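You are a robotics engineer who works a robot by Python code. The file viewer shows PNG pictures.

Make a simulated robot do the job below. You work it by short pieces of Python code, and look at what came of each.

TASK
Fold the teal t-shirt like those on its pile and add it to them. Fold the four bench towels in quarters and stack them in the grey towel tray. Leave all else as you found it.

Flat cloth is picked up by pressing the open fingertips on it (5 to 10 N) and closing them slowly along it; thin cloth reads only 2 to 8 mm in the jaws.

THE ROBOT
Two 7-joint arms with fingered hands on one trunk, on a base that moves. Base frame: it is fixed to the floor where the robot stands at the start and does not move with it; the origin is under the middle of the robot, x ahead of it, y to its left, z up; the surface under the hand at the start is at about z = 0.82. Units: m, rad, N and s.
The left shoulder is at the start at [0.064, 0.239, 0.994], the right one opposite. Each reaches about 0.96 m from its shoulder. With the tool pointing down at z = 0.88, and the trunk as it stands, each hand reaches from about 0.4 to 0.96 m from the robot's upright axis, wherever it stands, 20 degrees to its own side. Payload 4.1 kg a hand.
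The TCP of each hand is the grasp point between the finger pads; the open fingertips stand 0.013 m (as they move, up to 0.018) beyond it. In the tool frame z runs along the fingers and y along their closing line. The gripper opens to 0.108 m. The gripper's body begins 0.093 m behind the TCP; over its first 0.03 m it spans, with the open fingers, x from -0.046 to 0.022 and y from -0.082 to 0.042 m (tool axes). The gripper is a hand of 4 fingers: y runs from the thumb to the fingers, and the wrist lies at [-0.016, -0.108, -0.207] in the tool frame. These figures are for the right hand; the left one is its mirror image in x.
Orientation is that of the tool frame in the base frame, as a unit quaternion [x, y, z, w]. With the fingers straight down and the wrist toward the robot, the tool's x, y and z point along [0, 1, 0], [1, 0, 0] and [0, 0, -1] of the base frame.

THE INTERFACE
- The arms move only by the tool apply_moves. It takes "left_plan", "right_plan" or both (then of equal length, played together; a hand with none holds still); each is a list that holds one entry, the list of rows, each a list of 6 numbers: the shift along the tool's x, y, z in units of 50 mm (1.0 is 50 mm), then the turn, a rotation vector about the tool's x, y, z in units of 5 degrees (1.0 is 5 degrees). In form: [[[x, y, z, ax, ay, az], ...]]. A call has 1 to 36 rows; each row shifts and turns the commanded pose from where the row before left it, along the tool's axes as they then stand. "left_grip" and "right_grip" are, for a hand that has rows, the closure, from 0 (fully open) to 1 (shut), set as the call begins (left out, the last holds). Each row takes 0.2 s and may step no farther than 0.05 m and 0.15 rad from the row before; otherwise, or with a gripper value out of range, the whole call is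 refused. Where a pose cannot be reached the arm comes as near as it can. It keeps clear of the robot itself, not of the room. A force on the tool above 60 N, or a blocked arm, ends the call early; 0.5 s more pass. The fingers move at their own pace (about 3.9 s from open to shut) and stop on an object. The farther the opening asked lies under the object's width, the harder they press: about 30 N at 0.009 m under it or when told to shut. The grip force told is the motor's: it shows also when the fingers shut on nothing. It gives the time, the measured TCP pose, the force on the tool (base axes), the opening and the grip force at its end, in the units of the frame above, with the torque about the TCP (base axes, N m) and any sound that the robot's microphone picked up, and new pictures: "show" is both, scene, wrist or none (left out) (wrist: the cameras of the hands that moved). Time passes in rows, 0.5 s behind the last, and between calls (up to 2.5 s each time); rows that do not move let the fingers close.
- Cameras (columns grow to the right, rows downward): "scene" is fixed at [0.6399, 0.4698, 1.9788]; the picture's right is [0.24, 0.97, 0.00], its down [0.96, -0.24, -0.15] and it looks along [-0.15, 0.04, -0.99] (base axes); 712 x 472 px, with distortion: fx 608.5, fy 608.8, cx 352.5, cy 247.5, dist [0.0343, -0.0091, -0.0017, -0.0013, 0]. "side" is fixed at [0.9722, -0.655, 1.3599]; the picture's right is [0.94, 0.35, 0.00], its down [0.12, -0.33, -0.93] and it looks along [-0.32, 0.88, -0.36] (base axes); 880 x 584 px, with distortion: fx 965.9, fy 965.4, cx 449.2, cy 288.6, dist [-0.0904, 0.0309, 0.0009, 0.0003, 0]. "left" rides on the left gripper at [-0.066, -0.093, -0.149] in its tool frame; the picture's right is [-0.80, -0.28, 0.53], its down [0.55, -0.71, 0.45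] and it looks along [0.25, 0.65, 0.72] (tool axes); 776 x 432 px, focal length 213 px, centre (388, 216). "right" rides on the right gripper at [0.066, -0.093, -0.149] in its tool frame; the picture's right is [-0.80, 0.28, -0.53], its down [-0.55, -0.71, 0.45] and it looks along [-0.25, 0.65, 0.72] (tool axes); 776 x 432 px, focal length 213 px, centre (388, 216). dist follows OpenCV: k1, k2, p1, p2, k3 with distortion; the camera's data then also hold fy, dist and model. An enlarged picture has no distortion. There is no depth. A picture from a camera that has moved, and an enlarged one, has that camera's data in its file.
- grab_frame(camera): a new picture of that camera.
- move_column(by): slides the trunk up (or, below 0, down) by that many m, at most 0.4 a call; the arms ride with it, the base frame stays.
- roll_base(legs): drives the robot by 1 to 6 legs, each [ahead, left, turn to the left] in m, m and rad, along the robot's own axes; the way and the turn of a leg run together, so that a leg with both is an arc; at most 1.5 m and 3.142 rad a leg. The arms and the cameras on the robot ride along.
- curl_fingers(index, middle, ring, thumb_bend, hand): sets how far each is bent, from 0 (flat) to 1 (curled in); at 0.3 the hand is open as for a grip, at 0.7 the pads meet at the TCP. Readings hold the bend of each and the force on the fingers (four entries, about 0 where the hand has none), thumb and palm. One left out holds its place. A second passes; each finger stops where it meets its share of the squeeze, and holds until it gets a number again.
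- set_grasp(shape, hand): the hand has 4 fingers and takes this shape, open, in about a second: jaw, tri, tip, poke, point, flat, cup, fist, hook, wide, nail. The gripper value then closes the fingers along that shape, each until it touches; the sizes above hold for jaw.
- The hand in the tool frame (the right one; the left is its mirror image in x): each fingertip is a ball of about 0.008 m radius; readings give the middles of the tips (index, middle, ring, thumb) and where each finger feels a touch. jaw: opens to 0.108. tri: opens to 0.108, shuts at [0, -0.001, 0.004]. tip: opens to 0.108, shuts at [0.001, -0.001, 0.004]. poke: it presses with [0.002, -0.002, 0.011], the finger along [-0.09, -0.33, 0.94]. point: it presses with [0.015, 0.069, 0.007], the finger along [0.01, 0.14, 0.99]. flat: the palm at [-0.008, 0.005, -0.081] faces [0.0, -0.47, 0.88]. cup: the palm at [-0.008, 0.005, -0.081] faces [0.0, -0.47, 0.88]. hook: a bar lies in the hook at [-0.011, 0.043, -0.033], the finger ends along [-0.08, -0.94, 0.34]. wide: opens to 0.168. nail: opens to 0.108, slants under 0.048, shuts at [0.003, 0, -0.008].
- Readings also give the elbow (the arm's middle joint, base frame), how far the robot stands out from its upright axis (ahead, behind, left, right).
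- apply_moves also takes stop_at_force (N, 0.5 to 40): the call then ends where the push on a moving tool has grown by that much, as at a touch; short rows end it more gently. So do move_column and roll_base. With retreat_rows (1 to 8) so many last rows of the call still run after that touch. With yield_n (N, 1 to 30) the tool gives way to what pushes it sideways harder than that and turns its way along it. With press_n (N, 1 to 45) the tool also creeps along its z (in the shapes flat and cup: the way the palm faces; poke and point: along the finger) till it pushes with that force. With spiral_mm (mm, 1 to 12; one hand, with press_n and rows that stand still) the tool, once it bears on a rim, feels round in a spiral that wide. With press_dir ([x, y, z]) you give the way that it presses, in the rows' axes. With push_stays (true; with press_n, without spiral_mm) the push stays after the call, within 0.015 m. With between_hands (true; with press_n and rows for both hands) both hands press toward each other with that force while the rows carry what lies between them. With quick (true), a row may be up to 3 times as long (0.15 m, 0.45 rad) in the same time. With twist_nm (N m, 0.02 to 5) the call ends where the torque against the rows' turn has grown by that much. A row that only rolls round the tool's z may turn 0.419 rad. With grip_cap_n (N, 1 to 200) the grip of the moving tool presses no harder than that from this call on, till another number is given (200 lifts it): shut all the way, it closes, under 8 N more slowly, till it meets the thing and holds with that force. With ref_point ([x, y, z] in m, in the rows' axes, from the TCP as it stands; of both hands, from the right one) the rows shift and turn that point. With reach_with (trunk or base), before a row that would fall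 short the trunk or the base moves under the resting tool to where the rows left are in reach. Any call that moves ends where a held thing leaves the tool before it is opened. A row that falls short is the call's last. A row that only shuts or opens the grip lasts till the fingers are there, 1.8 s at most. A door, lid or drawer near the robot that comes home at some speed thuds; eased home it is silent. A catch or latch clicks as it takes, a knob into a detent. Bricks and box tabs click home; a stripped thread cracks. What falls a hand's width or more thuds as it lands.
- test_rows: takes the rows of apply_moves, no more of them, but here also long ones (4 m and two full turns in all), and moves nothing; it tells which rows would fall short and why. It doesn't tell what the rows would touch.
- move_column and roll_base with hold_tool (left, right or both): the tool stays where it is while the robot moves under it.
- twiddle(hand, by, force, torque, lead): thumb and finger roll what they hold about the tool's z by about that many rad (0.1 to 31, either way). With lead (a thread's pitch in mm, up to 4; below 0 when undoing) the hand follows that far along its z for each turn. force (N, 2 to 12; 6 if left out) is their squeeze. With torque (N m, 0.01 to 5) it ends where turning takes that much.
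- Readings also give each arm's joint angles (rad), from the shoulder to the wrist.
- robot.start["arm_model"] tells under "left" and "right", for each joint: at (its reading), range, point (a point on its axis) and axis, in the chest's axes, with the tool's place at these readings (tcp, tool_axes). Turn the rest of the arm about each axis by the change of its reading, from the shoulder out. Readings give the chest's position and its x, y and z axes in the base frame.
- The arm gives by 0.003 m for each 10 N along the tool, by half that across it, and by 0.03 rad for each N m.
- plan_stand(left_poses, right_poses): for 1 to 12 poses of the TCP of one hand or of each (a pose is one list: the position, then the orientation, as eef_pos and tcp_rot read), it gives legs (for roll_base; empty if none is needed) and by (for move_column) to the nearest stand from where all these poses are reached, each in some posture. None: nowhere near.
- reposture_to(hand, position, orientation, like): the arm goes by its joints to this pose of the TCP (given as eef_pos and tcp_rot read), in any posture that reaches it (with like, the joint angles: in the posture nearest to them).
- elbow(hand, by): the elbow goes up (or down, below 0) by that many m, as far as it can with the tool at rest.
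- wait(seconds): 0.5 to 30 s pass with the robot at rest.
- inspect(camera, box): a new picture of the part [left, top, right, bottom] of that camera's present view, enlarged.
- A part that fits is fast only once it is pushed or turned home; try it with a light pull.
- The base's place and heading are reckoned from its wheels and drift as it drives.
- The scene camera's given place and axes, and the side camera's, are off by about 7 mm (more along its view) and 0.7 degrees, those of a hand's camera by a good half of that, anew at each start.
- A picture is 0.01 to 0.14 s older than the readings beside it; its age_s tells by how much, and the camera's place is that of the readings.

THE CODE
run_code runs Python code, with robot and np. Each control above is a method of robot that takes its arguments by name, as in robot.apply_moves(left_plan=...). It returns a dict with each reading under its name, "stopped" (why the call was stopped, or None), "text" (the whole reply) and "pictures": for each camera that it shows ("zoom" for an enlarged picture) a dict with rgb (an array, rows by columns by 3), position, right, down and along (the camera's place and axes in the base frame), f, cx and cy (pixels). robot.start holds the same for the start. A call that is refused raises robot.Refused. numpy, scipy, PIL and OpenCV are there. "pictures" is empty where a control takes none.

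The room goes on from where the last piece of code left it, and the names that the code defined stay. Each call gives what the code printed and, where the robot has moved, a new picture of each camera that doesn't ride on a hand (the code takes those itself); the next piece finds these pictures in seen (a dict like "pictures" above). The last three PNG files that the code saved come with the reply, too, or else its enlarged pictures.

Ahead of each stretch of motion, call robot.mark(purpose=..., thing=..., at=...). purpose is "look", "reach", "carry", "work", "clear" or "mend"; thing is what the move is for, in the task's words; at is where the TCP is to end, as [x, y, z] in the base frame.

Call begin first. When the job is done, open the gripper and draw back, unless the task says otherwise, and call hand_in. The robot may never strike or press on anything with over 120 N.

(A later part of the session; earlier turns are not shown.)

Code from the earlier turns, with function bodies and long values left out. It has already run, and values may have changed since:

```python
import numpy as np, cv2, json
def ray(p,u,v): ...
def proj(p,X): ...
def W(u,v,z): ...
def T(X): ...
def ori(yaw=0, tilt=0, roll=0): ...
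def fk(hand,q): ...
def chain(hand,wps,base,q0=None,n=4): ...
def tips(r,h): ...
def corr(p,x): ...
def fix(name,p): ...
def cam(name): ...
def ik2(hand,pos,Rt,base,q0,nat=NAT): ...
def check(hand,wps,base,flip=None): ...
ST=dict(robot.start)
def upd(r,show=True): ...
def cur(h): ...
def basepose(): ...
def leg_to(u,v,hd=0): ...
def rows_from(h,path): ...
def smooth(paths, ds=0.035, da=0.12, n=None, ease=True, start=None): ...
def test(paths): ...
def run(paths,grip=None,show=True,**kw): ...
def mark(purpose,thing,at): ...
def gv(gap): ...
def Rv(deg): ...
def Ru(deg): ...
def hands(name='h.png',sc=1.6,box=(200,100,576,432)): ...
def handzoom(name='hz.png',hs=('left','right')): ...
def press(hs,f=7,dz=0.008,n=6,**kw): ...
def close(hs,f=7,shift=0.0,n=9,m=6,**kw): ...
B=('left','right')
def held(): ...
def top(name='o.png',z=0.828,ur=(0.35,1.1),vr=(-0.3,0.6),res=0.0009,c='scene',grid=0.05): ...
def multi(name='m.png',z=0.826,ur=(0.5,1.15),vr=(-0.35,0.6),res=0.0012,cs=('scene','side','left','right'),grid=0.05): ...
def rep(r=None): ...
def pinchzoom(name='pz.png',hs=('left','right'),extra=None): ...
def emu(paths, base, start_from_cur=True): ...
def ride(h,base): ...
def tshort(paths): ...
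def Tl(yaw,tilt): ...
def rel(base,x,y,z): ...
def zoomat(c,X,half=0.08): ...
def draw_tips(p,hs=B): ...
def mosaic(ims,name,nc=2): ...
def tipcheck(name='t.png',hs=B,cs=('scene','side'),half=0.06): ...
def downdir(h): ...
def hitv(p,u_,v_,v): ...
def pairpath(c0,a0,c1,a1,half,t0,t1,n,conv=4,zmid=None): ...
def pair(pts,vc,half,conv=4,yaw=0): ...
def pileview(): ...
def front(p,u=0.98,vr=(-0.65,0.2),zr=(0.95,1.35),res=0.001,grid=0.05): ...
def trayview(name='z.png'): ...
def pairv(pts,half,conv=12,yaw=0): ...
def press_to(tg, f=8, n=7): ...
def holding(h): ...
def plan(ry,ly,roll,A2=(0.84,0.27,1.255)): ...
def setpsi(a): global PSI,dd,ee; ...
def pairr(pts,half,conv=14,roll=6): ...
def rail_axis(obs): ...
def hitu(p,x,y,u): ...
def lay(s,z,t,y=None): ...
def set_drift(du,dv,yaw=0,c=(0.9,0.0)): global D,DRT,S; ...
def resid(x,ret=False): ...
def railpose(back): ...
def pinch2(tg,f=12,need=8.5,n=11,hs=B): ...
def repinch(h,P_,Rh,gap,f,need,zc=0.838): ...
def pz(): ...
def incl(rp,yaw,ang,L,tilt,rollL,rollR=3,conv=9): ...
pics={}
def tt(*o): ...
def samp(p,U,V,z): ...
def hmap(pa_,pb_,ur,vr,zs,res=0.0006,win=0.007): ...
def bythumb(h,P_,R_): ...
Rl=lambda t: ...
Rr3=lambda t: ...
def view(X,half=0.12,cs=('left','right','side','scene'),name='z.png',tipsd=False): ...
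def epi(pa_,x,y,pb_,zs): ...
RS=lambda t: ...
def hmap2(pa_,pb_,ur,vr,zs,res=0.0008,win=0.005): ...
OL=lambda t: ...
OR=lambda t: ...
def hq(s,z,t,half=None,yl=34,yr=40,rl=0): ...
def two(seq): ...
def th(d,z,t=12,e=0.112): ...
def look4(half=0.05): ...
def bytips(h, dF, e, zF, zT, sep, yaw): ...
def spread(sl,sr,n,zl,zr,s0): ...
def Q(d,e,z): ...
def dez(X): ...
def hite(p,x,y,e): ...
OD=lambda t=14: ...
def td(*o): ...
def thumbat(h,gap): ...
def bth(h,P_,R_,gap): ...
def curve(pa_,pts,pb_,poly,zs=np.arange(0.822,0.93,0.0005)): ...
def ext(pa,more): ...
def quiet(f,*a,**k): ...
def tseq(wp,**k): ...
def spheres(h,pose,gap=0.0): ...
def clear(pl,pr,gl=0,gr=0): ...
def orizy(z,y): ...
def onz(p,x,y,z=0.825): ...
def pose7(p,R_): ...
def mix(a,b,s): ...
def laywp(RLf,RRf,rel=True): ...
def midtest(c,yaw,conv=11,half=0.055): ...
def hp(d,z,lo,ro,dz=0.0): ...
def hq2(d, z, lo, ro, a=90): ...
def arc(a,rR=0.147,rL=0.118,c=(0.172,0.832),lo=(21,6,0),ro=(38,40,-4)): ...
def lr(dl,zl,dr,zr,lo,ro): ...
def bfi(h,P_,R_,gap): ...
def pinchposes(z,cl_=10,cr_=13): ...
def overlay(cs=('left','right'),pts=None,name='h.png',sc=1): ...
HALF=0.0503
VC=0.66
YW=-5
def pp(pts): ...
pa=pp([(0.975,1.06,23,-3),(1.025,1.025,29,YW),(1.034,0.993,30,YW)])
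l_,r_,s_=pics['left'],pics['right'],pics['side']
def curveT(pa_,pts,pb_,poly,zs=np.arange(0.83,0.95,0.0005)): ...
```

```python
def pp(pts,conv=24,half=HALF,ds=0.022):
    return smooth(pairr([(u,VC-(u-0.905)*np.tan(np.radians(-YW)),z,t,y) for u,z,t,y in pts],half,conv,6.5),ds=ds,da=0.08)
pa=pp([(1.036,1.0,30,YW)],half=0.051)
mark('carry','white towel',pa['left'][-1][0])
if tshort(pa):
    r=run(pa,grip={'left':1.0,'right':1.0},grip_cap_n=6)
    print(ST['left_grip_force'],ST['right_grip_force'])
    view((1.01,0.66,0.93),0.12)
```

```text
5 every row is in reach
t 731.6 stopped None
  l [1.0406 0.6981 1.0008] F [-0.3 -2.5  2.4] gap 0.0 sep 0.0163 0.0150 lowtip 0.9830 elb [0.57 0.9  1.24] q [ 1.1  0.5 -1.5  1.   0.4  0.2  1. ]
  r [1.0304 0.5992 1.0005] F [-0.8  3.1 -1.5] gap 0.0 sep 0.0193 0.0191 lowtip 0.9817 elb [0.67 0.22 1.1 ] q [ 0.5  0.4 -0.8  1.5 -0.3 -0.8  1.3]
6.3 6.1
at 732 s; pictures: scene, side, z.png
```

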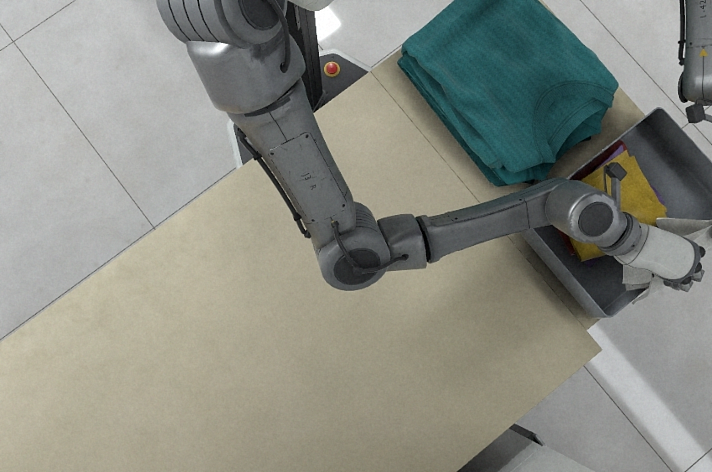

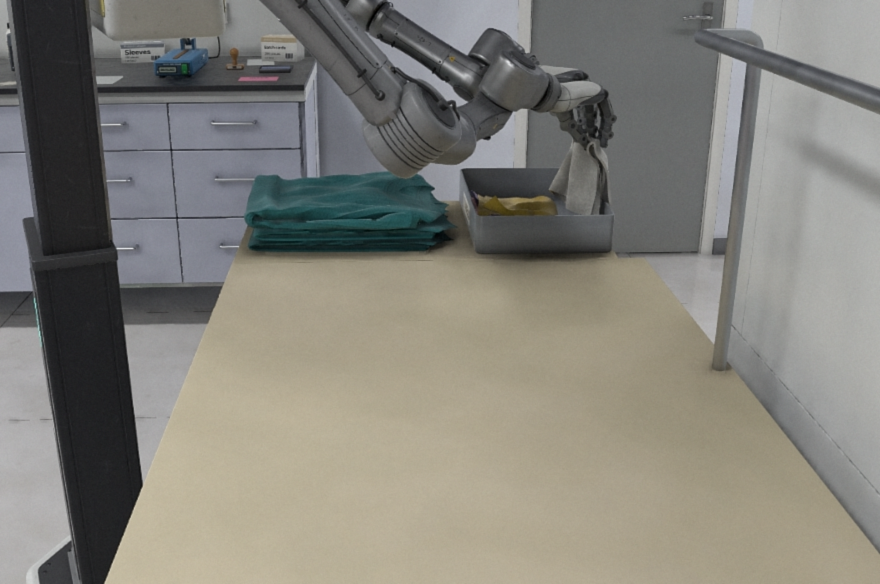

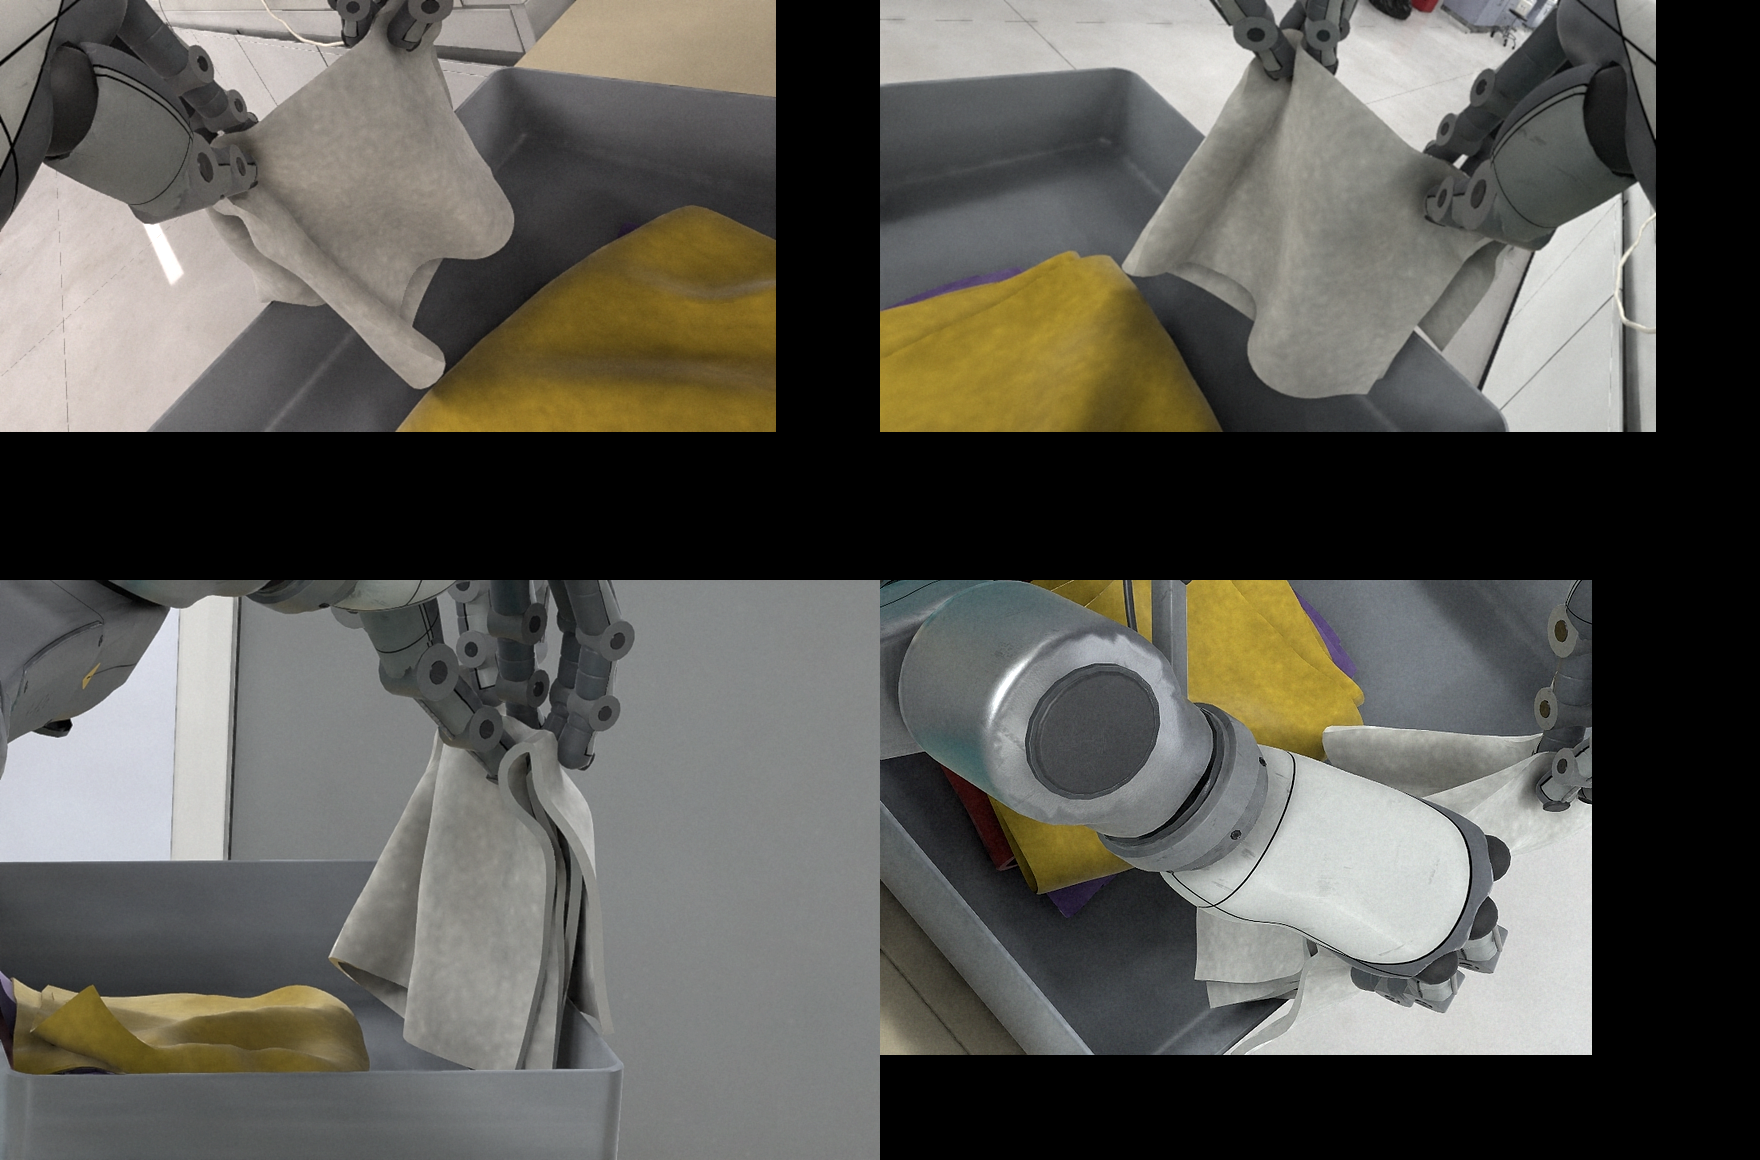

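```python
def pv(pts,half=0.0505,ds=0.018,cl_=15,cr_=11):
    out={'left':[],'right':[]}
    for u,v,z,t,y in pts:
        d=np.array([-np.sin(np.radians(y)),np.cos(np.radians(y)),0])
        out['left'].append((np.array([u,v,z])+half*d,ori(y-cl_,t,-6.5)));out['right'].append((np.array([u,v,z])-half*d,ori(y+cr_,t,6.5)))
    return smooth(out,ds=ds,da=0.09)
pa=pv([(1.03,0.662,0.996,30,YW),(1.022,0.664,0.979,30,YW),(1.008,0.65,0.975,30,YW),(0.985,0.638,0.975,29,YW)])
mark('carry','white towel',pa['left'][-1][0])
if tshort(pa):
    r=run(pa)
    view((0.98,0.66,0.91),0.12)
```

```text
8 every row is in reach
t 734.4 stopped None
  l [0.989  0.6895 0.9749] F [-0.6 -3.3  3.5] gap 0.0 sep 0.0170 0.0169 lowtip 0.9563 elb [0.51 0.91 1.16] q [ 0.8  0.5 -1.2  1.3  0.2 -0.2  0.9]
  r [0.9812 0.5873 0.9748] F [ 1.3  4.1 -1. ] gap 0.0 sep 0.0206 0.0216 lowtip 0.9558 elb [0.62 0.24 1.07] q [ 0.4  0.3 -0.8  1.5 -0.6 -1.1  1.4]
at 736 s; pictures: scene, side, z.png
```

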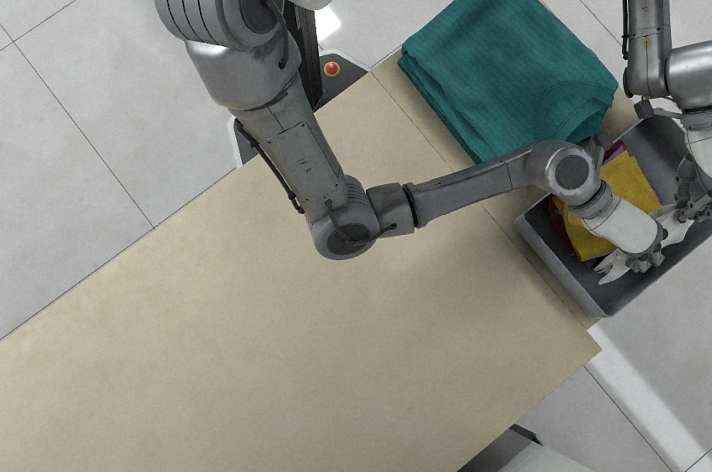

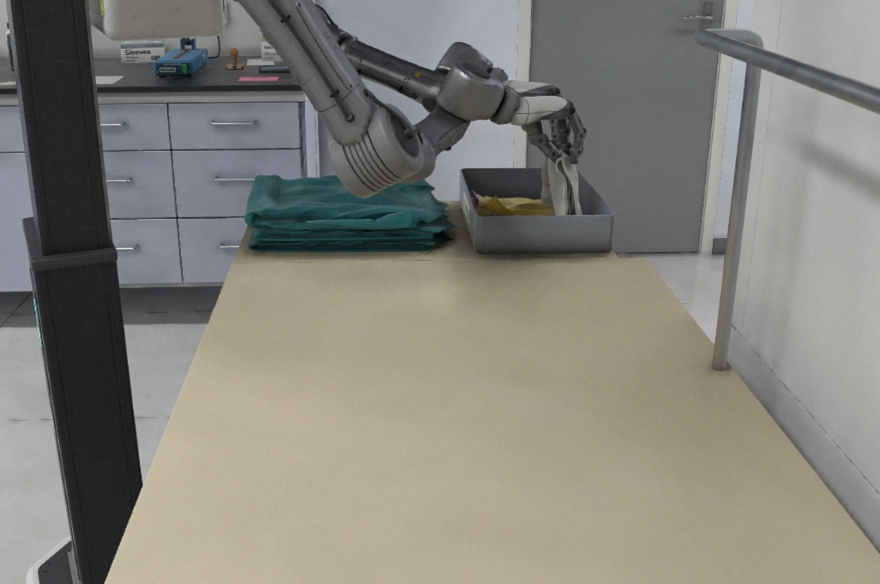

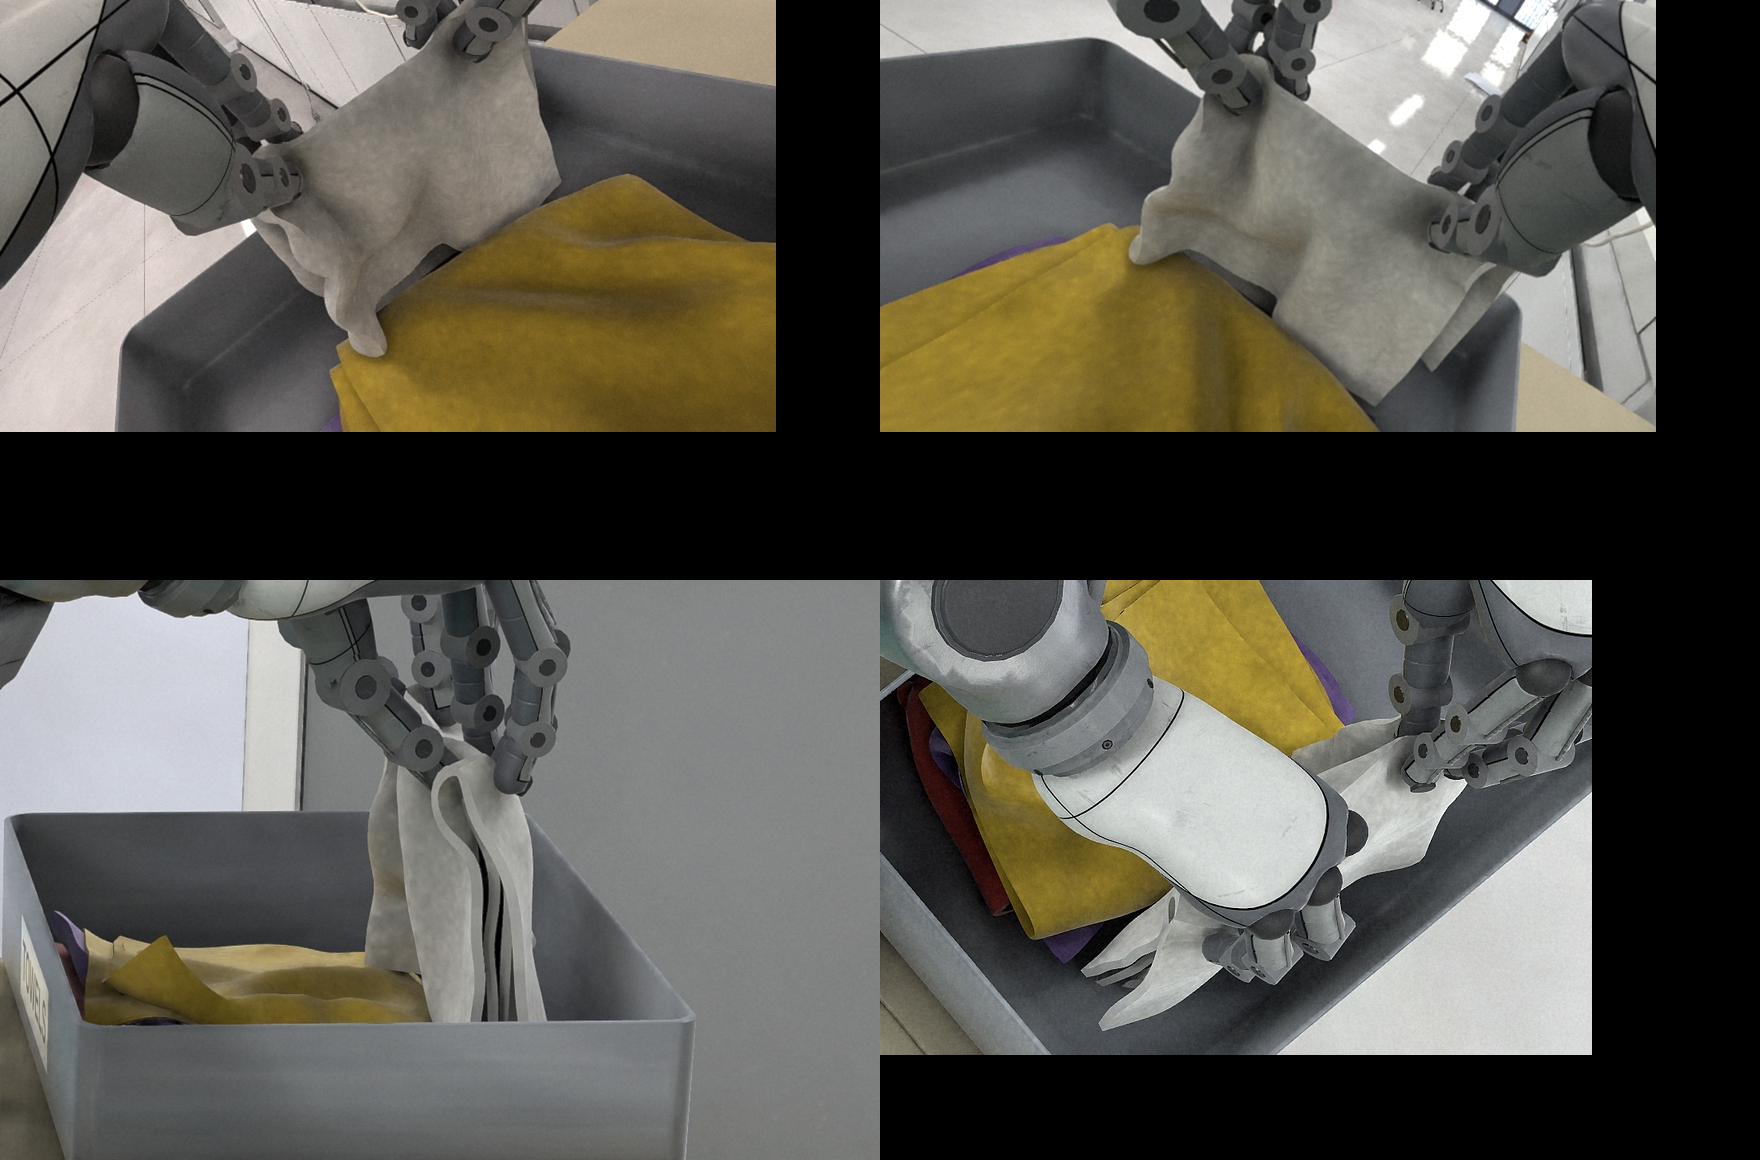

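```python
pa=pv([(0.952,0.64,0.972,29,YW),(0.922,0.643,0.957,28,YW),(0.897,0.646,0.936,27,YW)])
mark('carry','white towel',pa['left'][-1][0])
if tshort(pa):
    r=run(pa)
    view((0.92,0.65,0.89),0.12)
```

```text
8 every row is in reach
t 737.8 stopped None
  l [0.9007 0.6973 0.9352] F [-0.6 -1.5  4.5] gap 0.0 sep 0.0170 0.0169 lowtip 0.9169 elb [0.43 0.94 1.13] q [ 0.6  0.6 -1.1  1.5  0.1 -0.3  0.9]
  r [0.8917 0.5957 0.9363] F [ 3.6  0.1 -1. ] gap 0.0 sep 0.0198 0.0221 lowtip 0.9168 elb [0.57 0.23 1.04] q [ 0.3  0.3 -0.9  1.6 -0.7 -1.1  1.4]
at 738 s; pictures: scene, side, z.png
```

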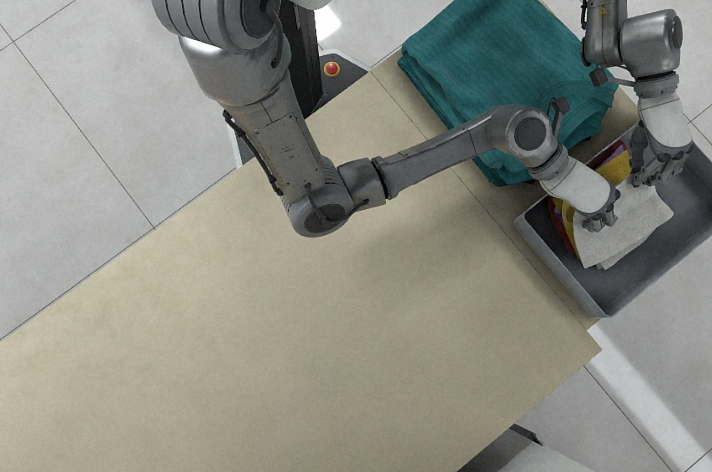

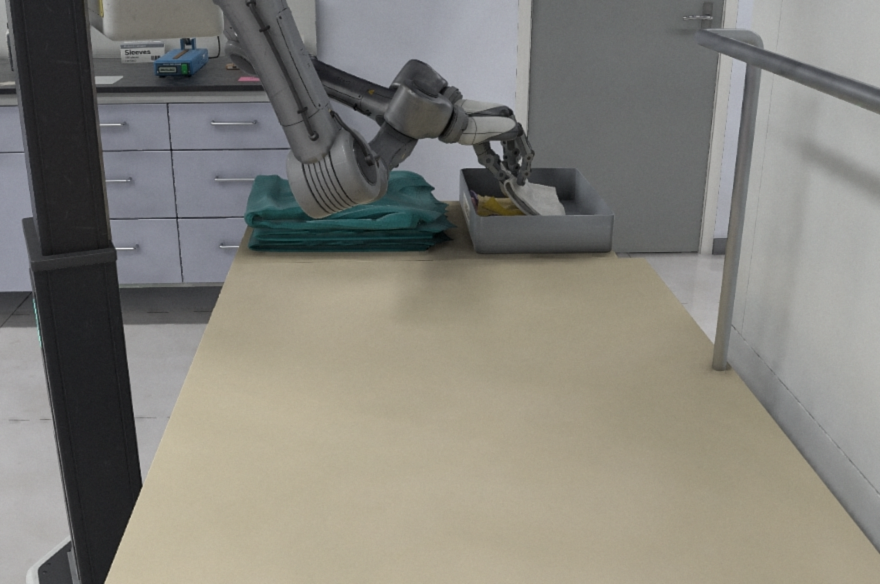

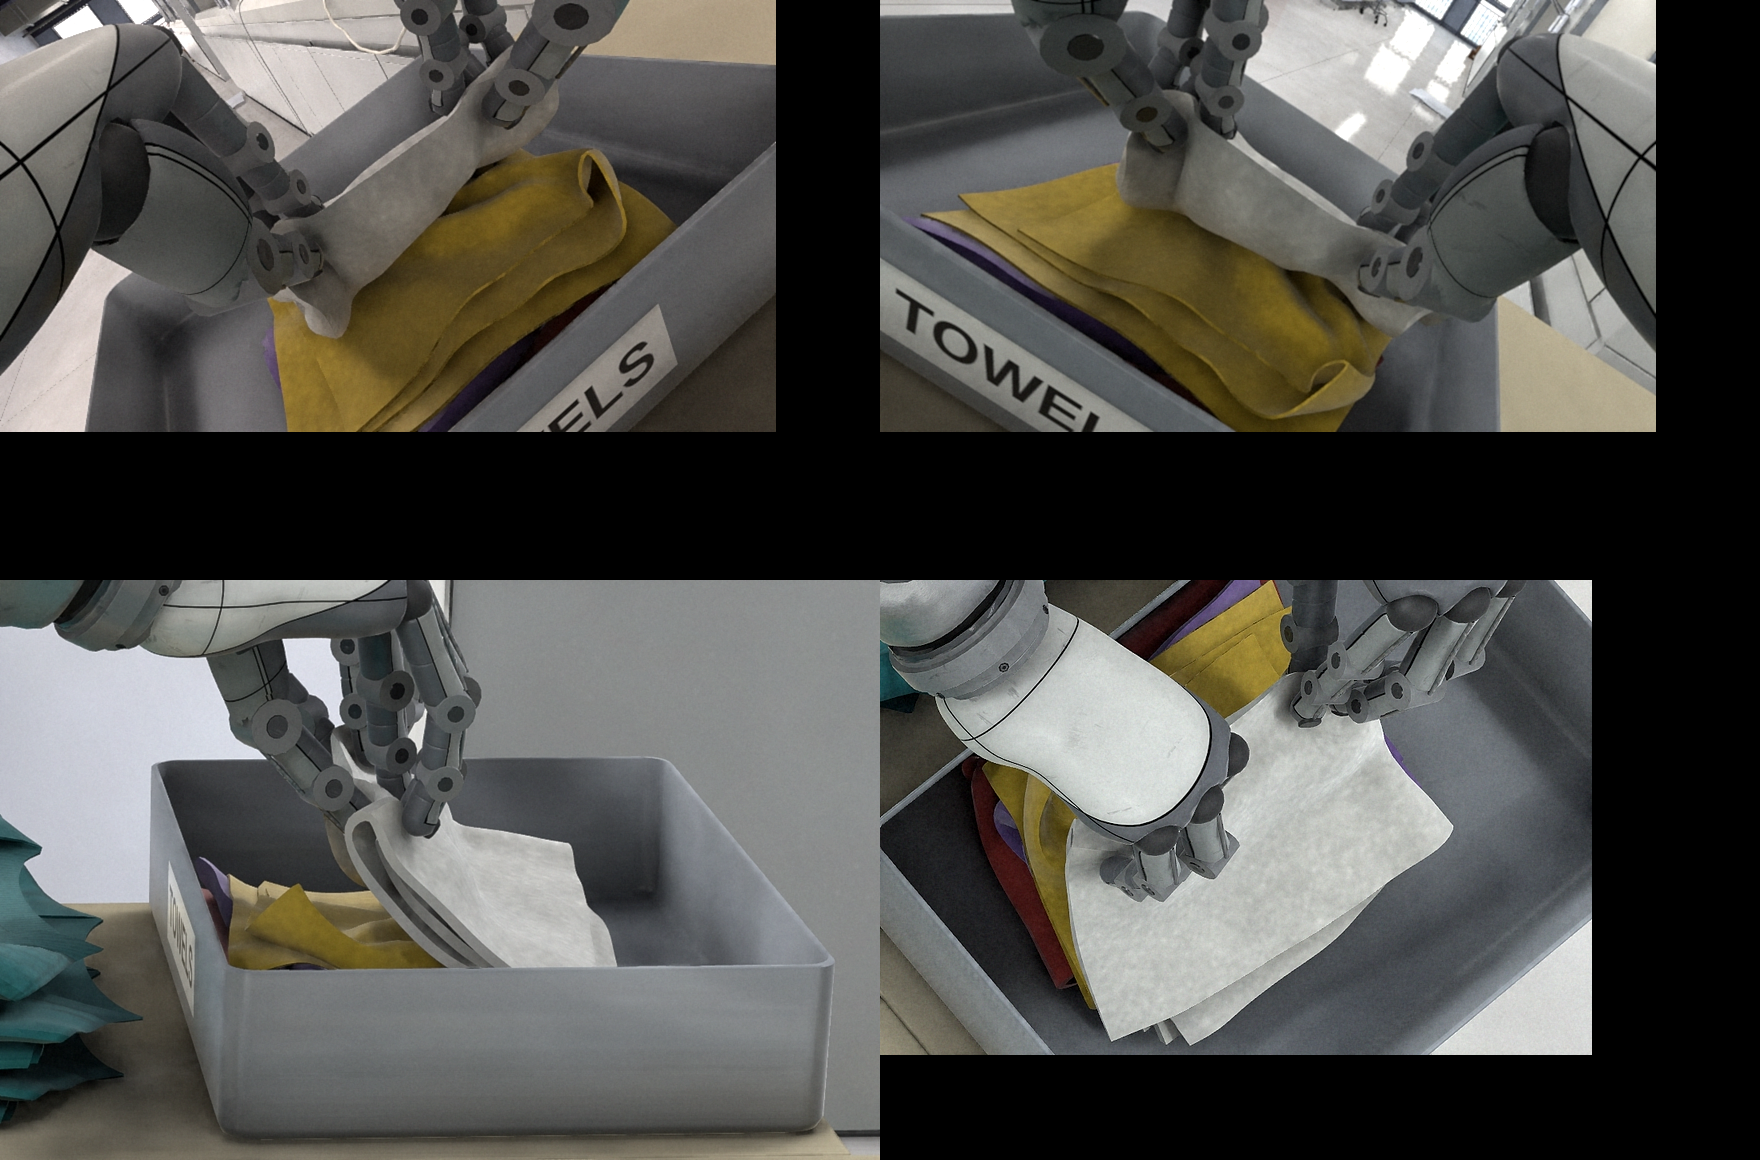

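```python
pa=pv([(0.878,0.649,0.92,24,YW),(0.864,0.651,0.908,19,YW),(0.858,0.652,0.905,12,YW)])
mark('carry','white towel',pa['left'][-1][0])
if tshort(pa):
    r=run(pa)
    view((0.9,0.65,0.89),0.12)
```

```text
6 every row is in reach
t 739.5 stopped None
  l [0.8628 0.7029 0.9059] F [ 0.4 -3.3  1.7] gap 0.0 sep 0.0162 0.0159 lowtip 0.8914 elb [0.46 0.97 1.18] q [ 0.8  0.7 -1.4  1.6  0.3 -0.5  1. ]
  r [0.8538 0.6025 0.9056] F [0.8 2.7 1.4] gap 0.0 sep 0.0205 0.0228 lowtip 0.8899 elb [0.56 0.25 1.03] q [ 0.3  0.2 -0.9  1.7 -0.4 -1.3  1.3]
at 741 s; pictures: scene, side, z.png
```

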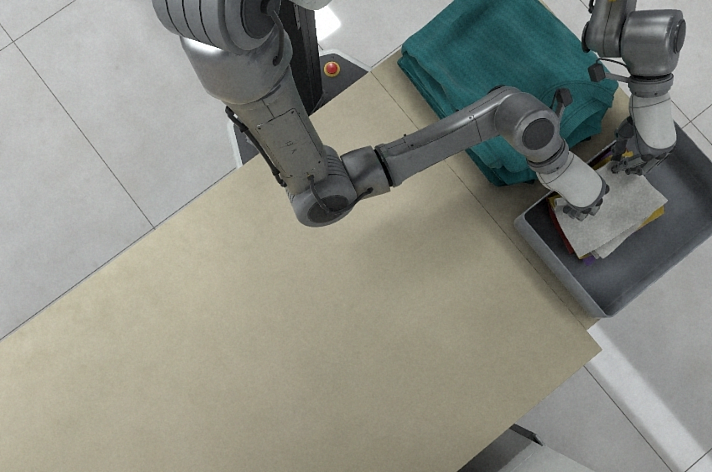

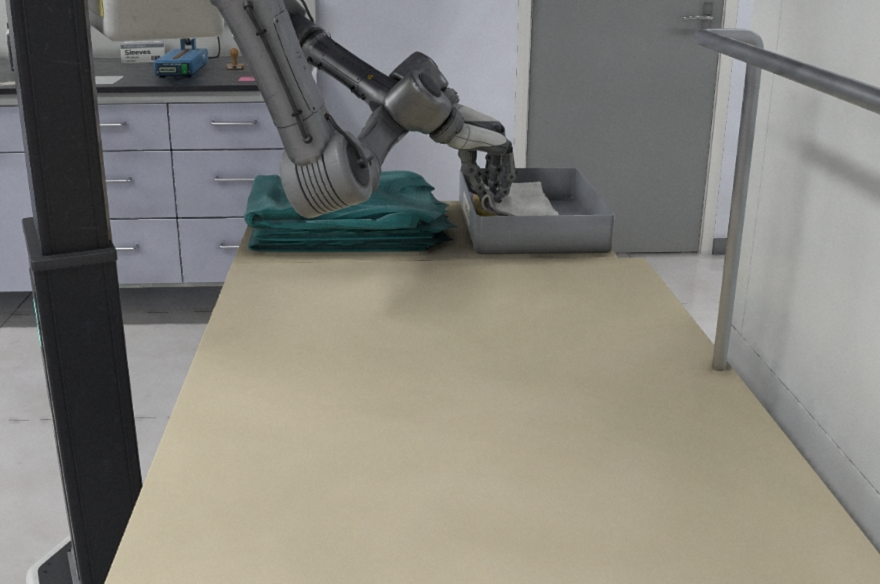

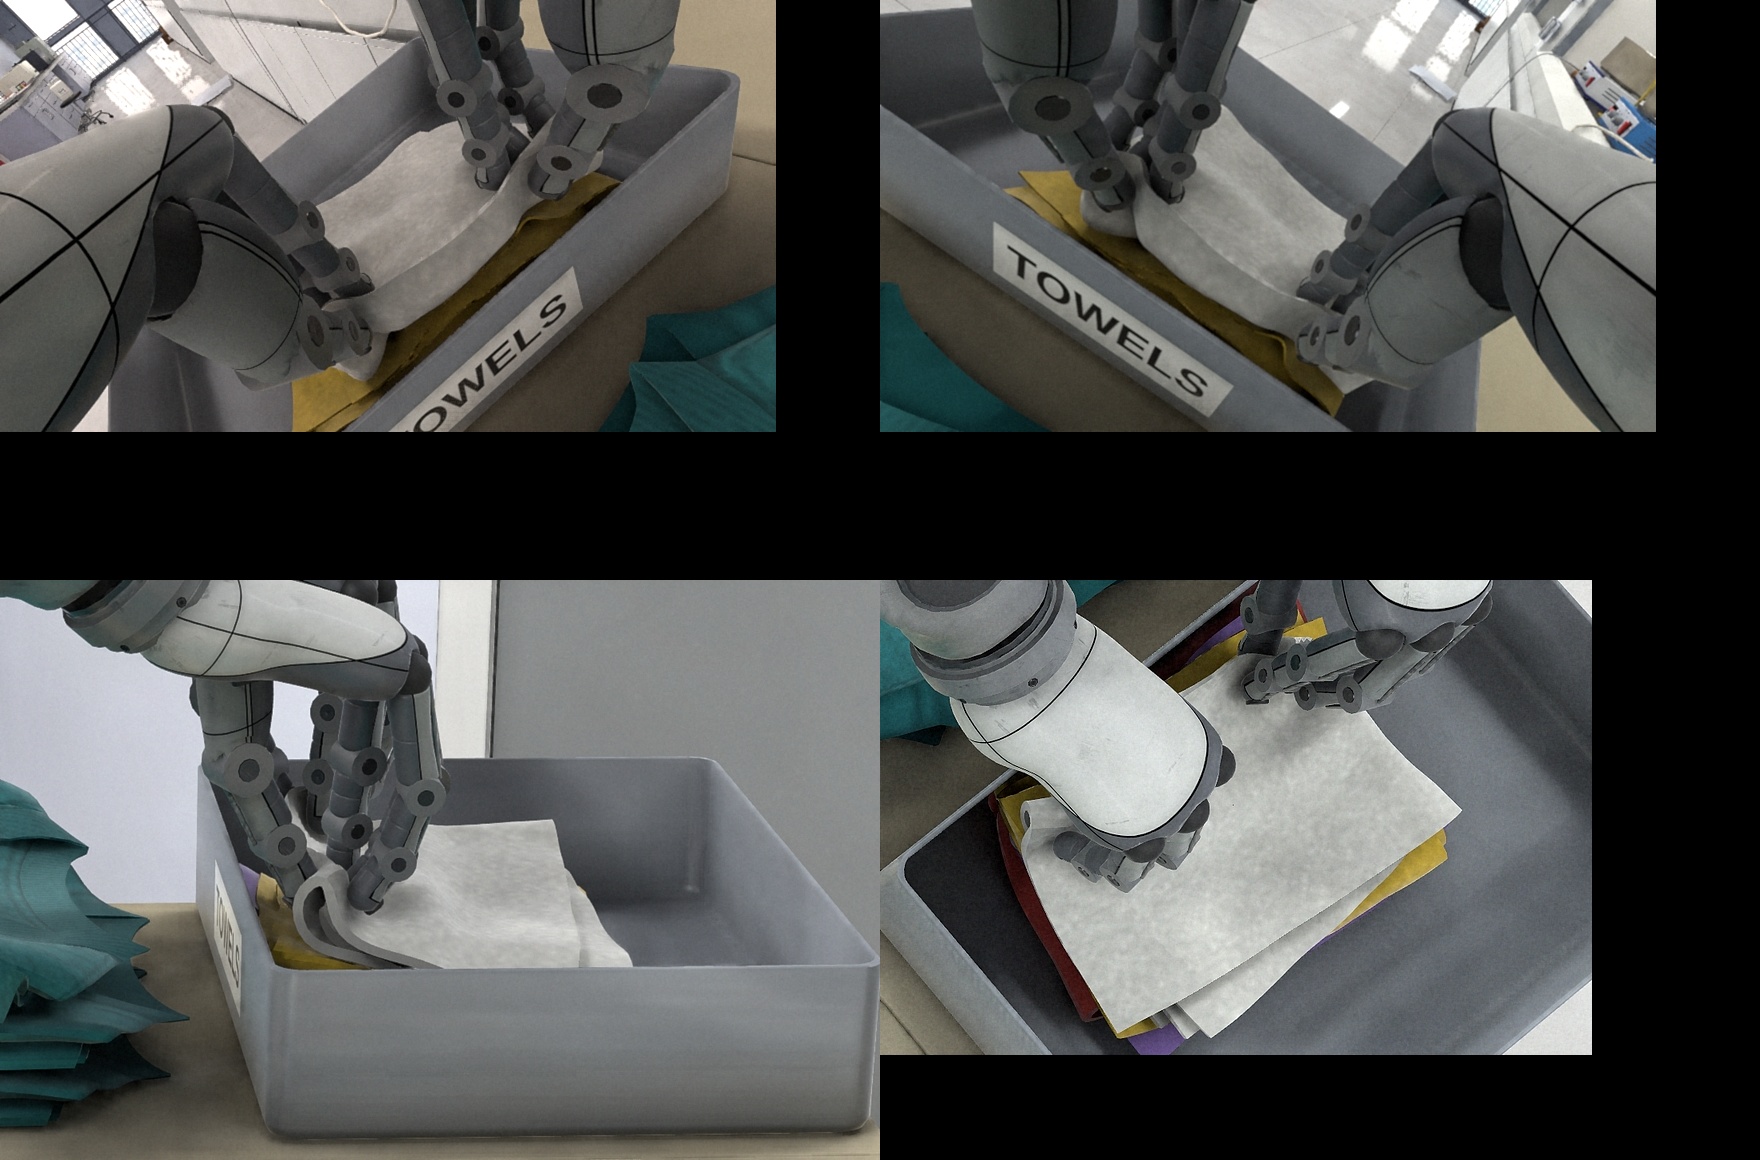

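```python
print(cur('left'),cur('right'),YW)
print(holding('left'),holding('right'))
hands()
```

```text
(array([0.8628, 0.7029, 0.9059]), Rotation.from_matrix(array([[-0.0502,  0.975 ,  0.2165],
                            [ 0.9923,  0.0733, -0.0999],
                            [-0.1133,  0.2099, -0.9711]]))) (array([0.8538, 0.6025, 0.9056]), Rotation.from_matrix(array([[-0.5232,  0.8431,  0.1241],
                            [ 0.845 ,  0.4944,  0.2036],
                            [ 0.1103,  0.2115, -0.9711]]))) -5
True True
at 744 s; pictures: h.png
```

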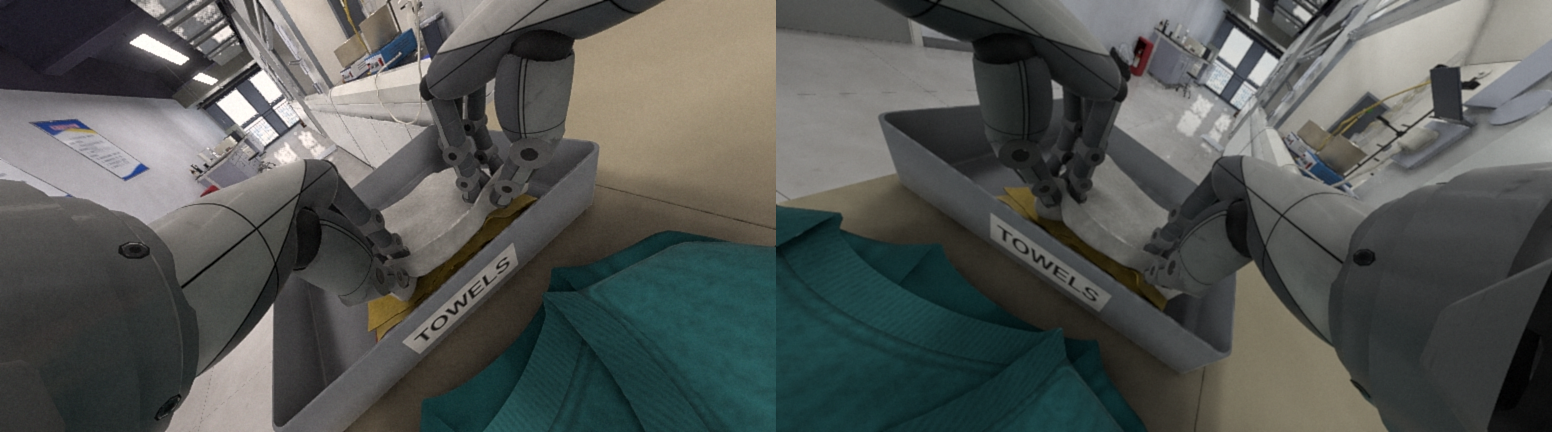

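```python
view((0.9,0.655,0.89),0.13)
print(tips(ST,'left'),tips(ST,'right'))
pa=pv([(0.852,0.652,0.909,4,YW),(0.84,0.653,0.912,-3,YW)],ds=0.004)
print(len(pa['left']))
tshort(pa)
```

```text
[[0.502  0.9849 0.9035]
 [0.5011 1.004  0.8998]
 [0.4989 1.0222 0.9015]
 [0.4857 0.9931 0.8994]] [[0.529  0.9099 0.903 ]
 [0.5414 0.8945 0.9004]
 [0.5467 0.8751 0.901 ]
 [0.5177 0.8899 0.8979]]
7
7 every row is in reach
at 746 s; pictures: scene, side, z.png
```

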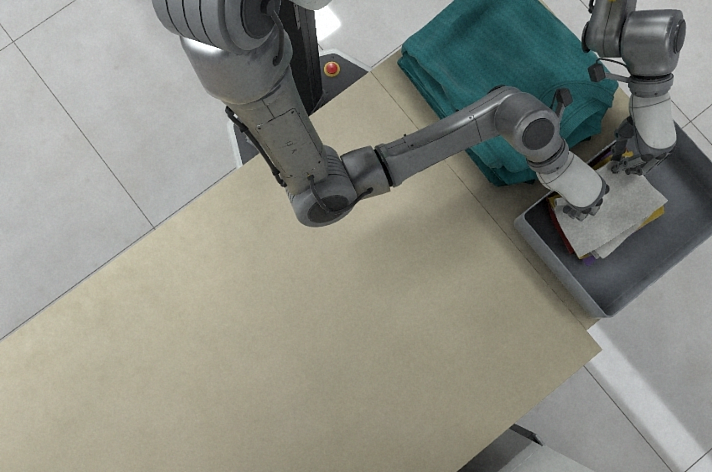

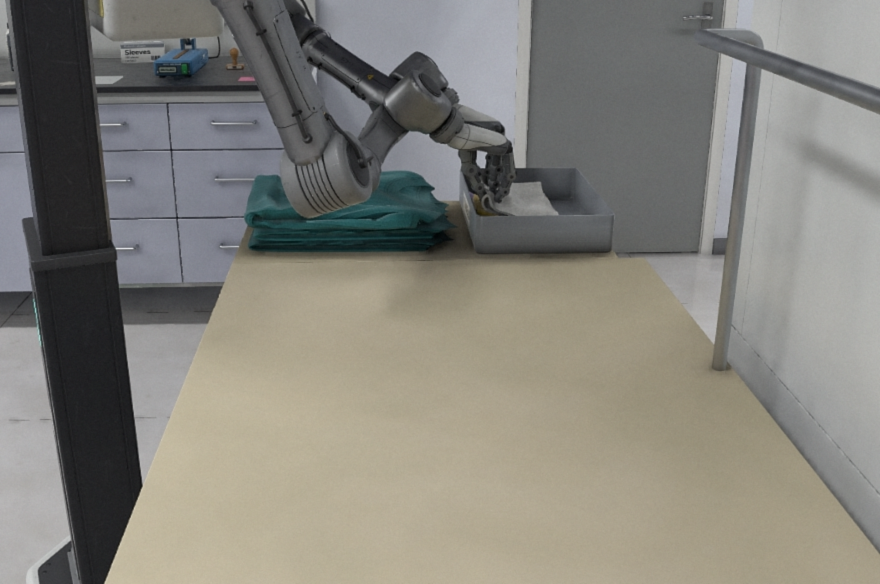

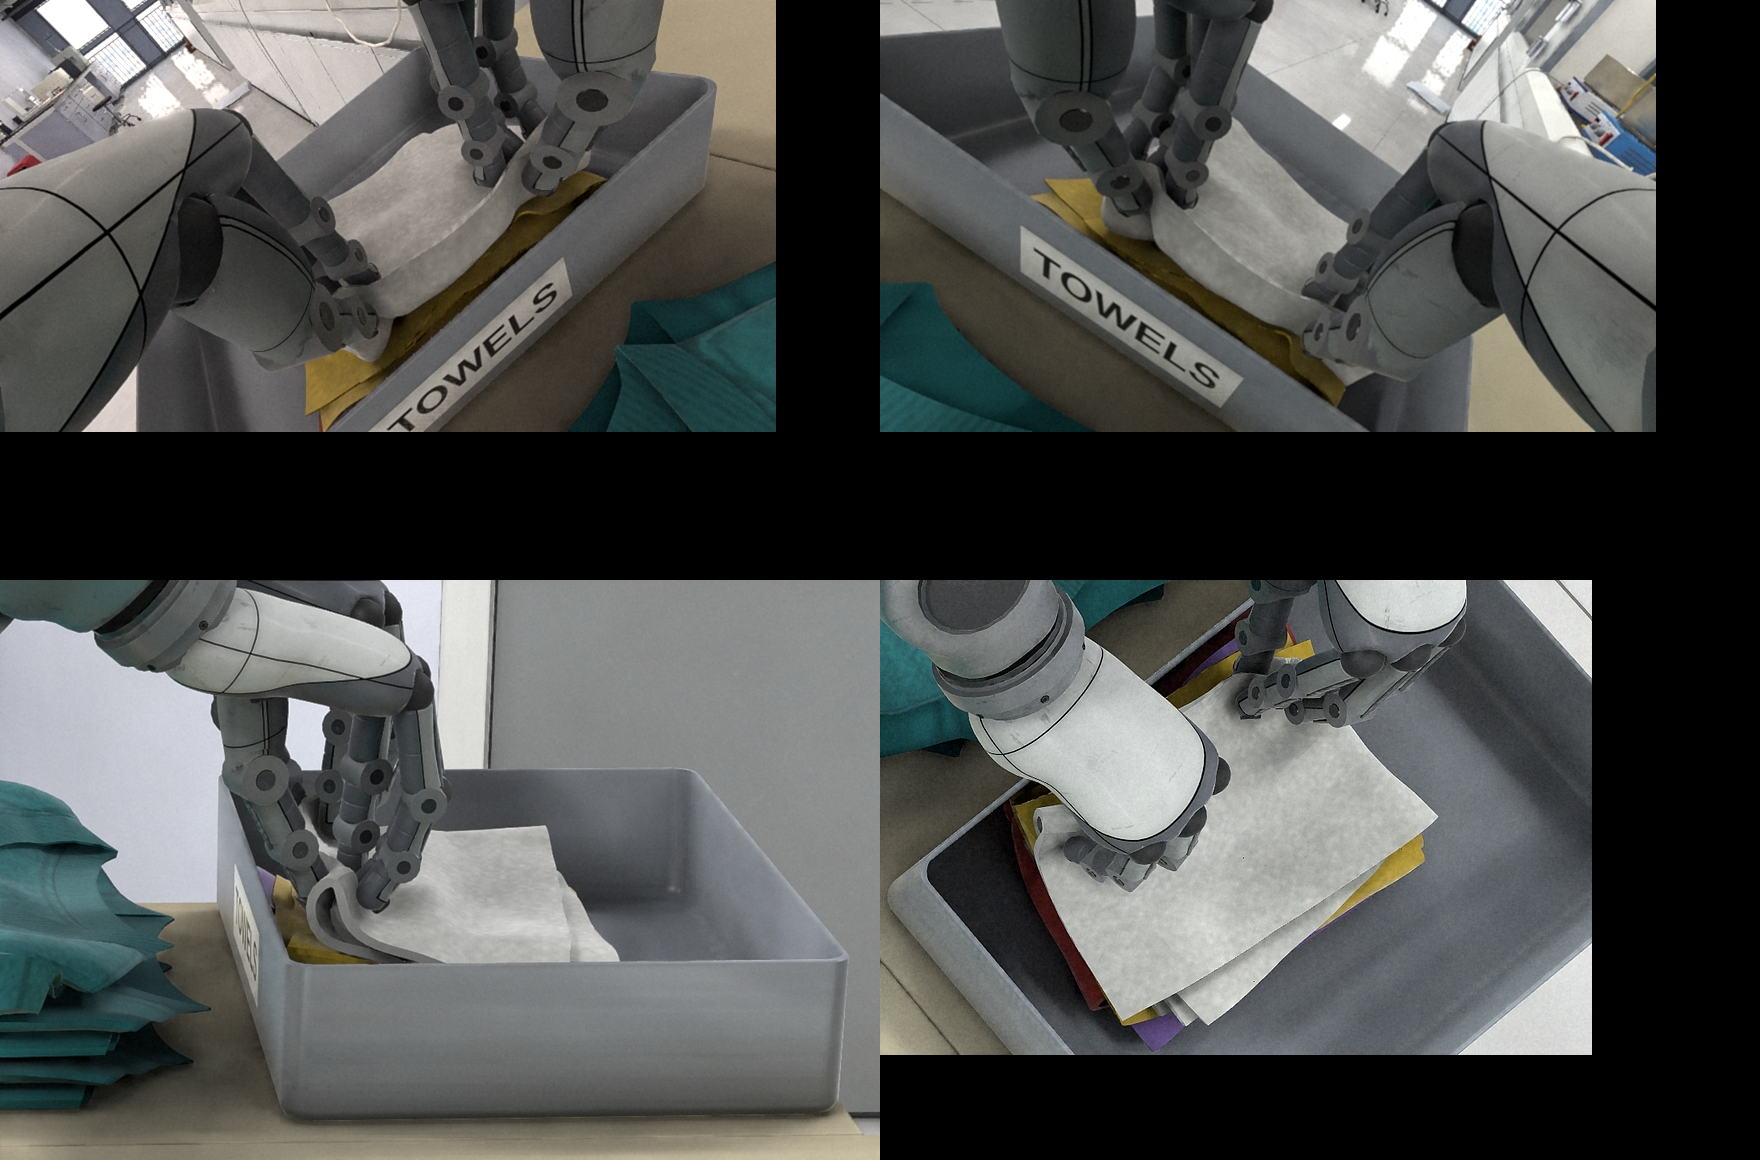

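```python
mark('clear','white towel',(0.84,0.653,1.02))
pa=pv([(0.852,0.652,0.909,4,YW),(0.842,0.653,0.913,-2,YW)],ds=0.004)
r=run(pa,grip={'left':gv(0.036),'right':gv(0.036)},grip_cap_n=200)
view((0.9,0.655,0.89),0.13)
```

```text
t 747.8 stopped None
  l [0.8466 0.7039 0.9125] F [ 1.8 -0.5  2.6] gap 0.0367 sep 0.0514 0.0513 lowtip 0.8979 elb [0.51 0.97 1.25] q [ 1.   0.7 -1.6  1.7  0.7 -0.6  0.9]
  r [0.8384 0.6015 0.913 ] F [ 2.1 -0.2  2.1] gap 0.0354 sep 0.0506 0.0520 lowtip 0.8994 elb [0.59 0.26 1.05] q [ 0.4  0.2 -0.8  1.7 -0.1 -1.5  1.2]
at 748 s; pictures: scene, side, z.png
```

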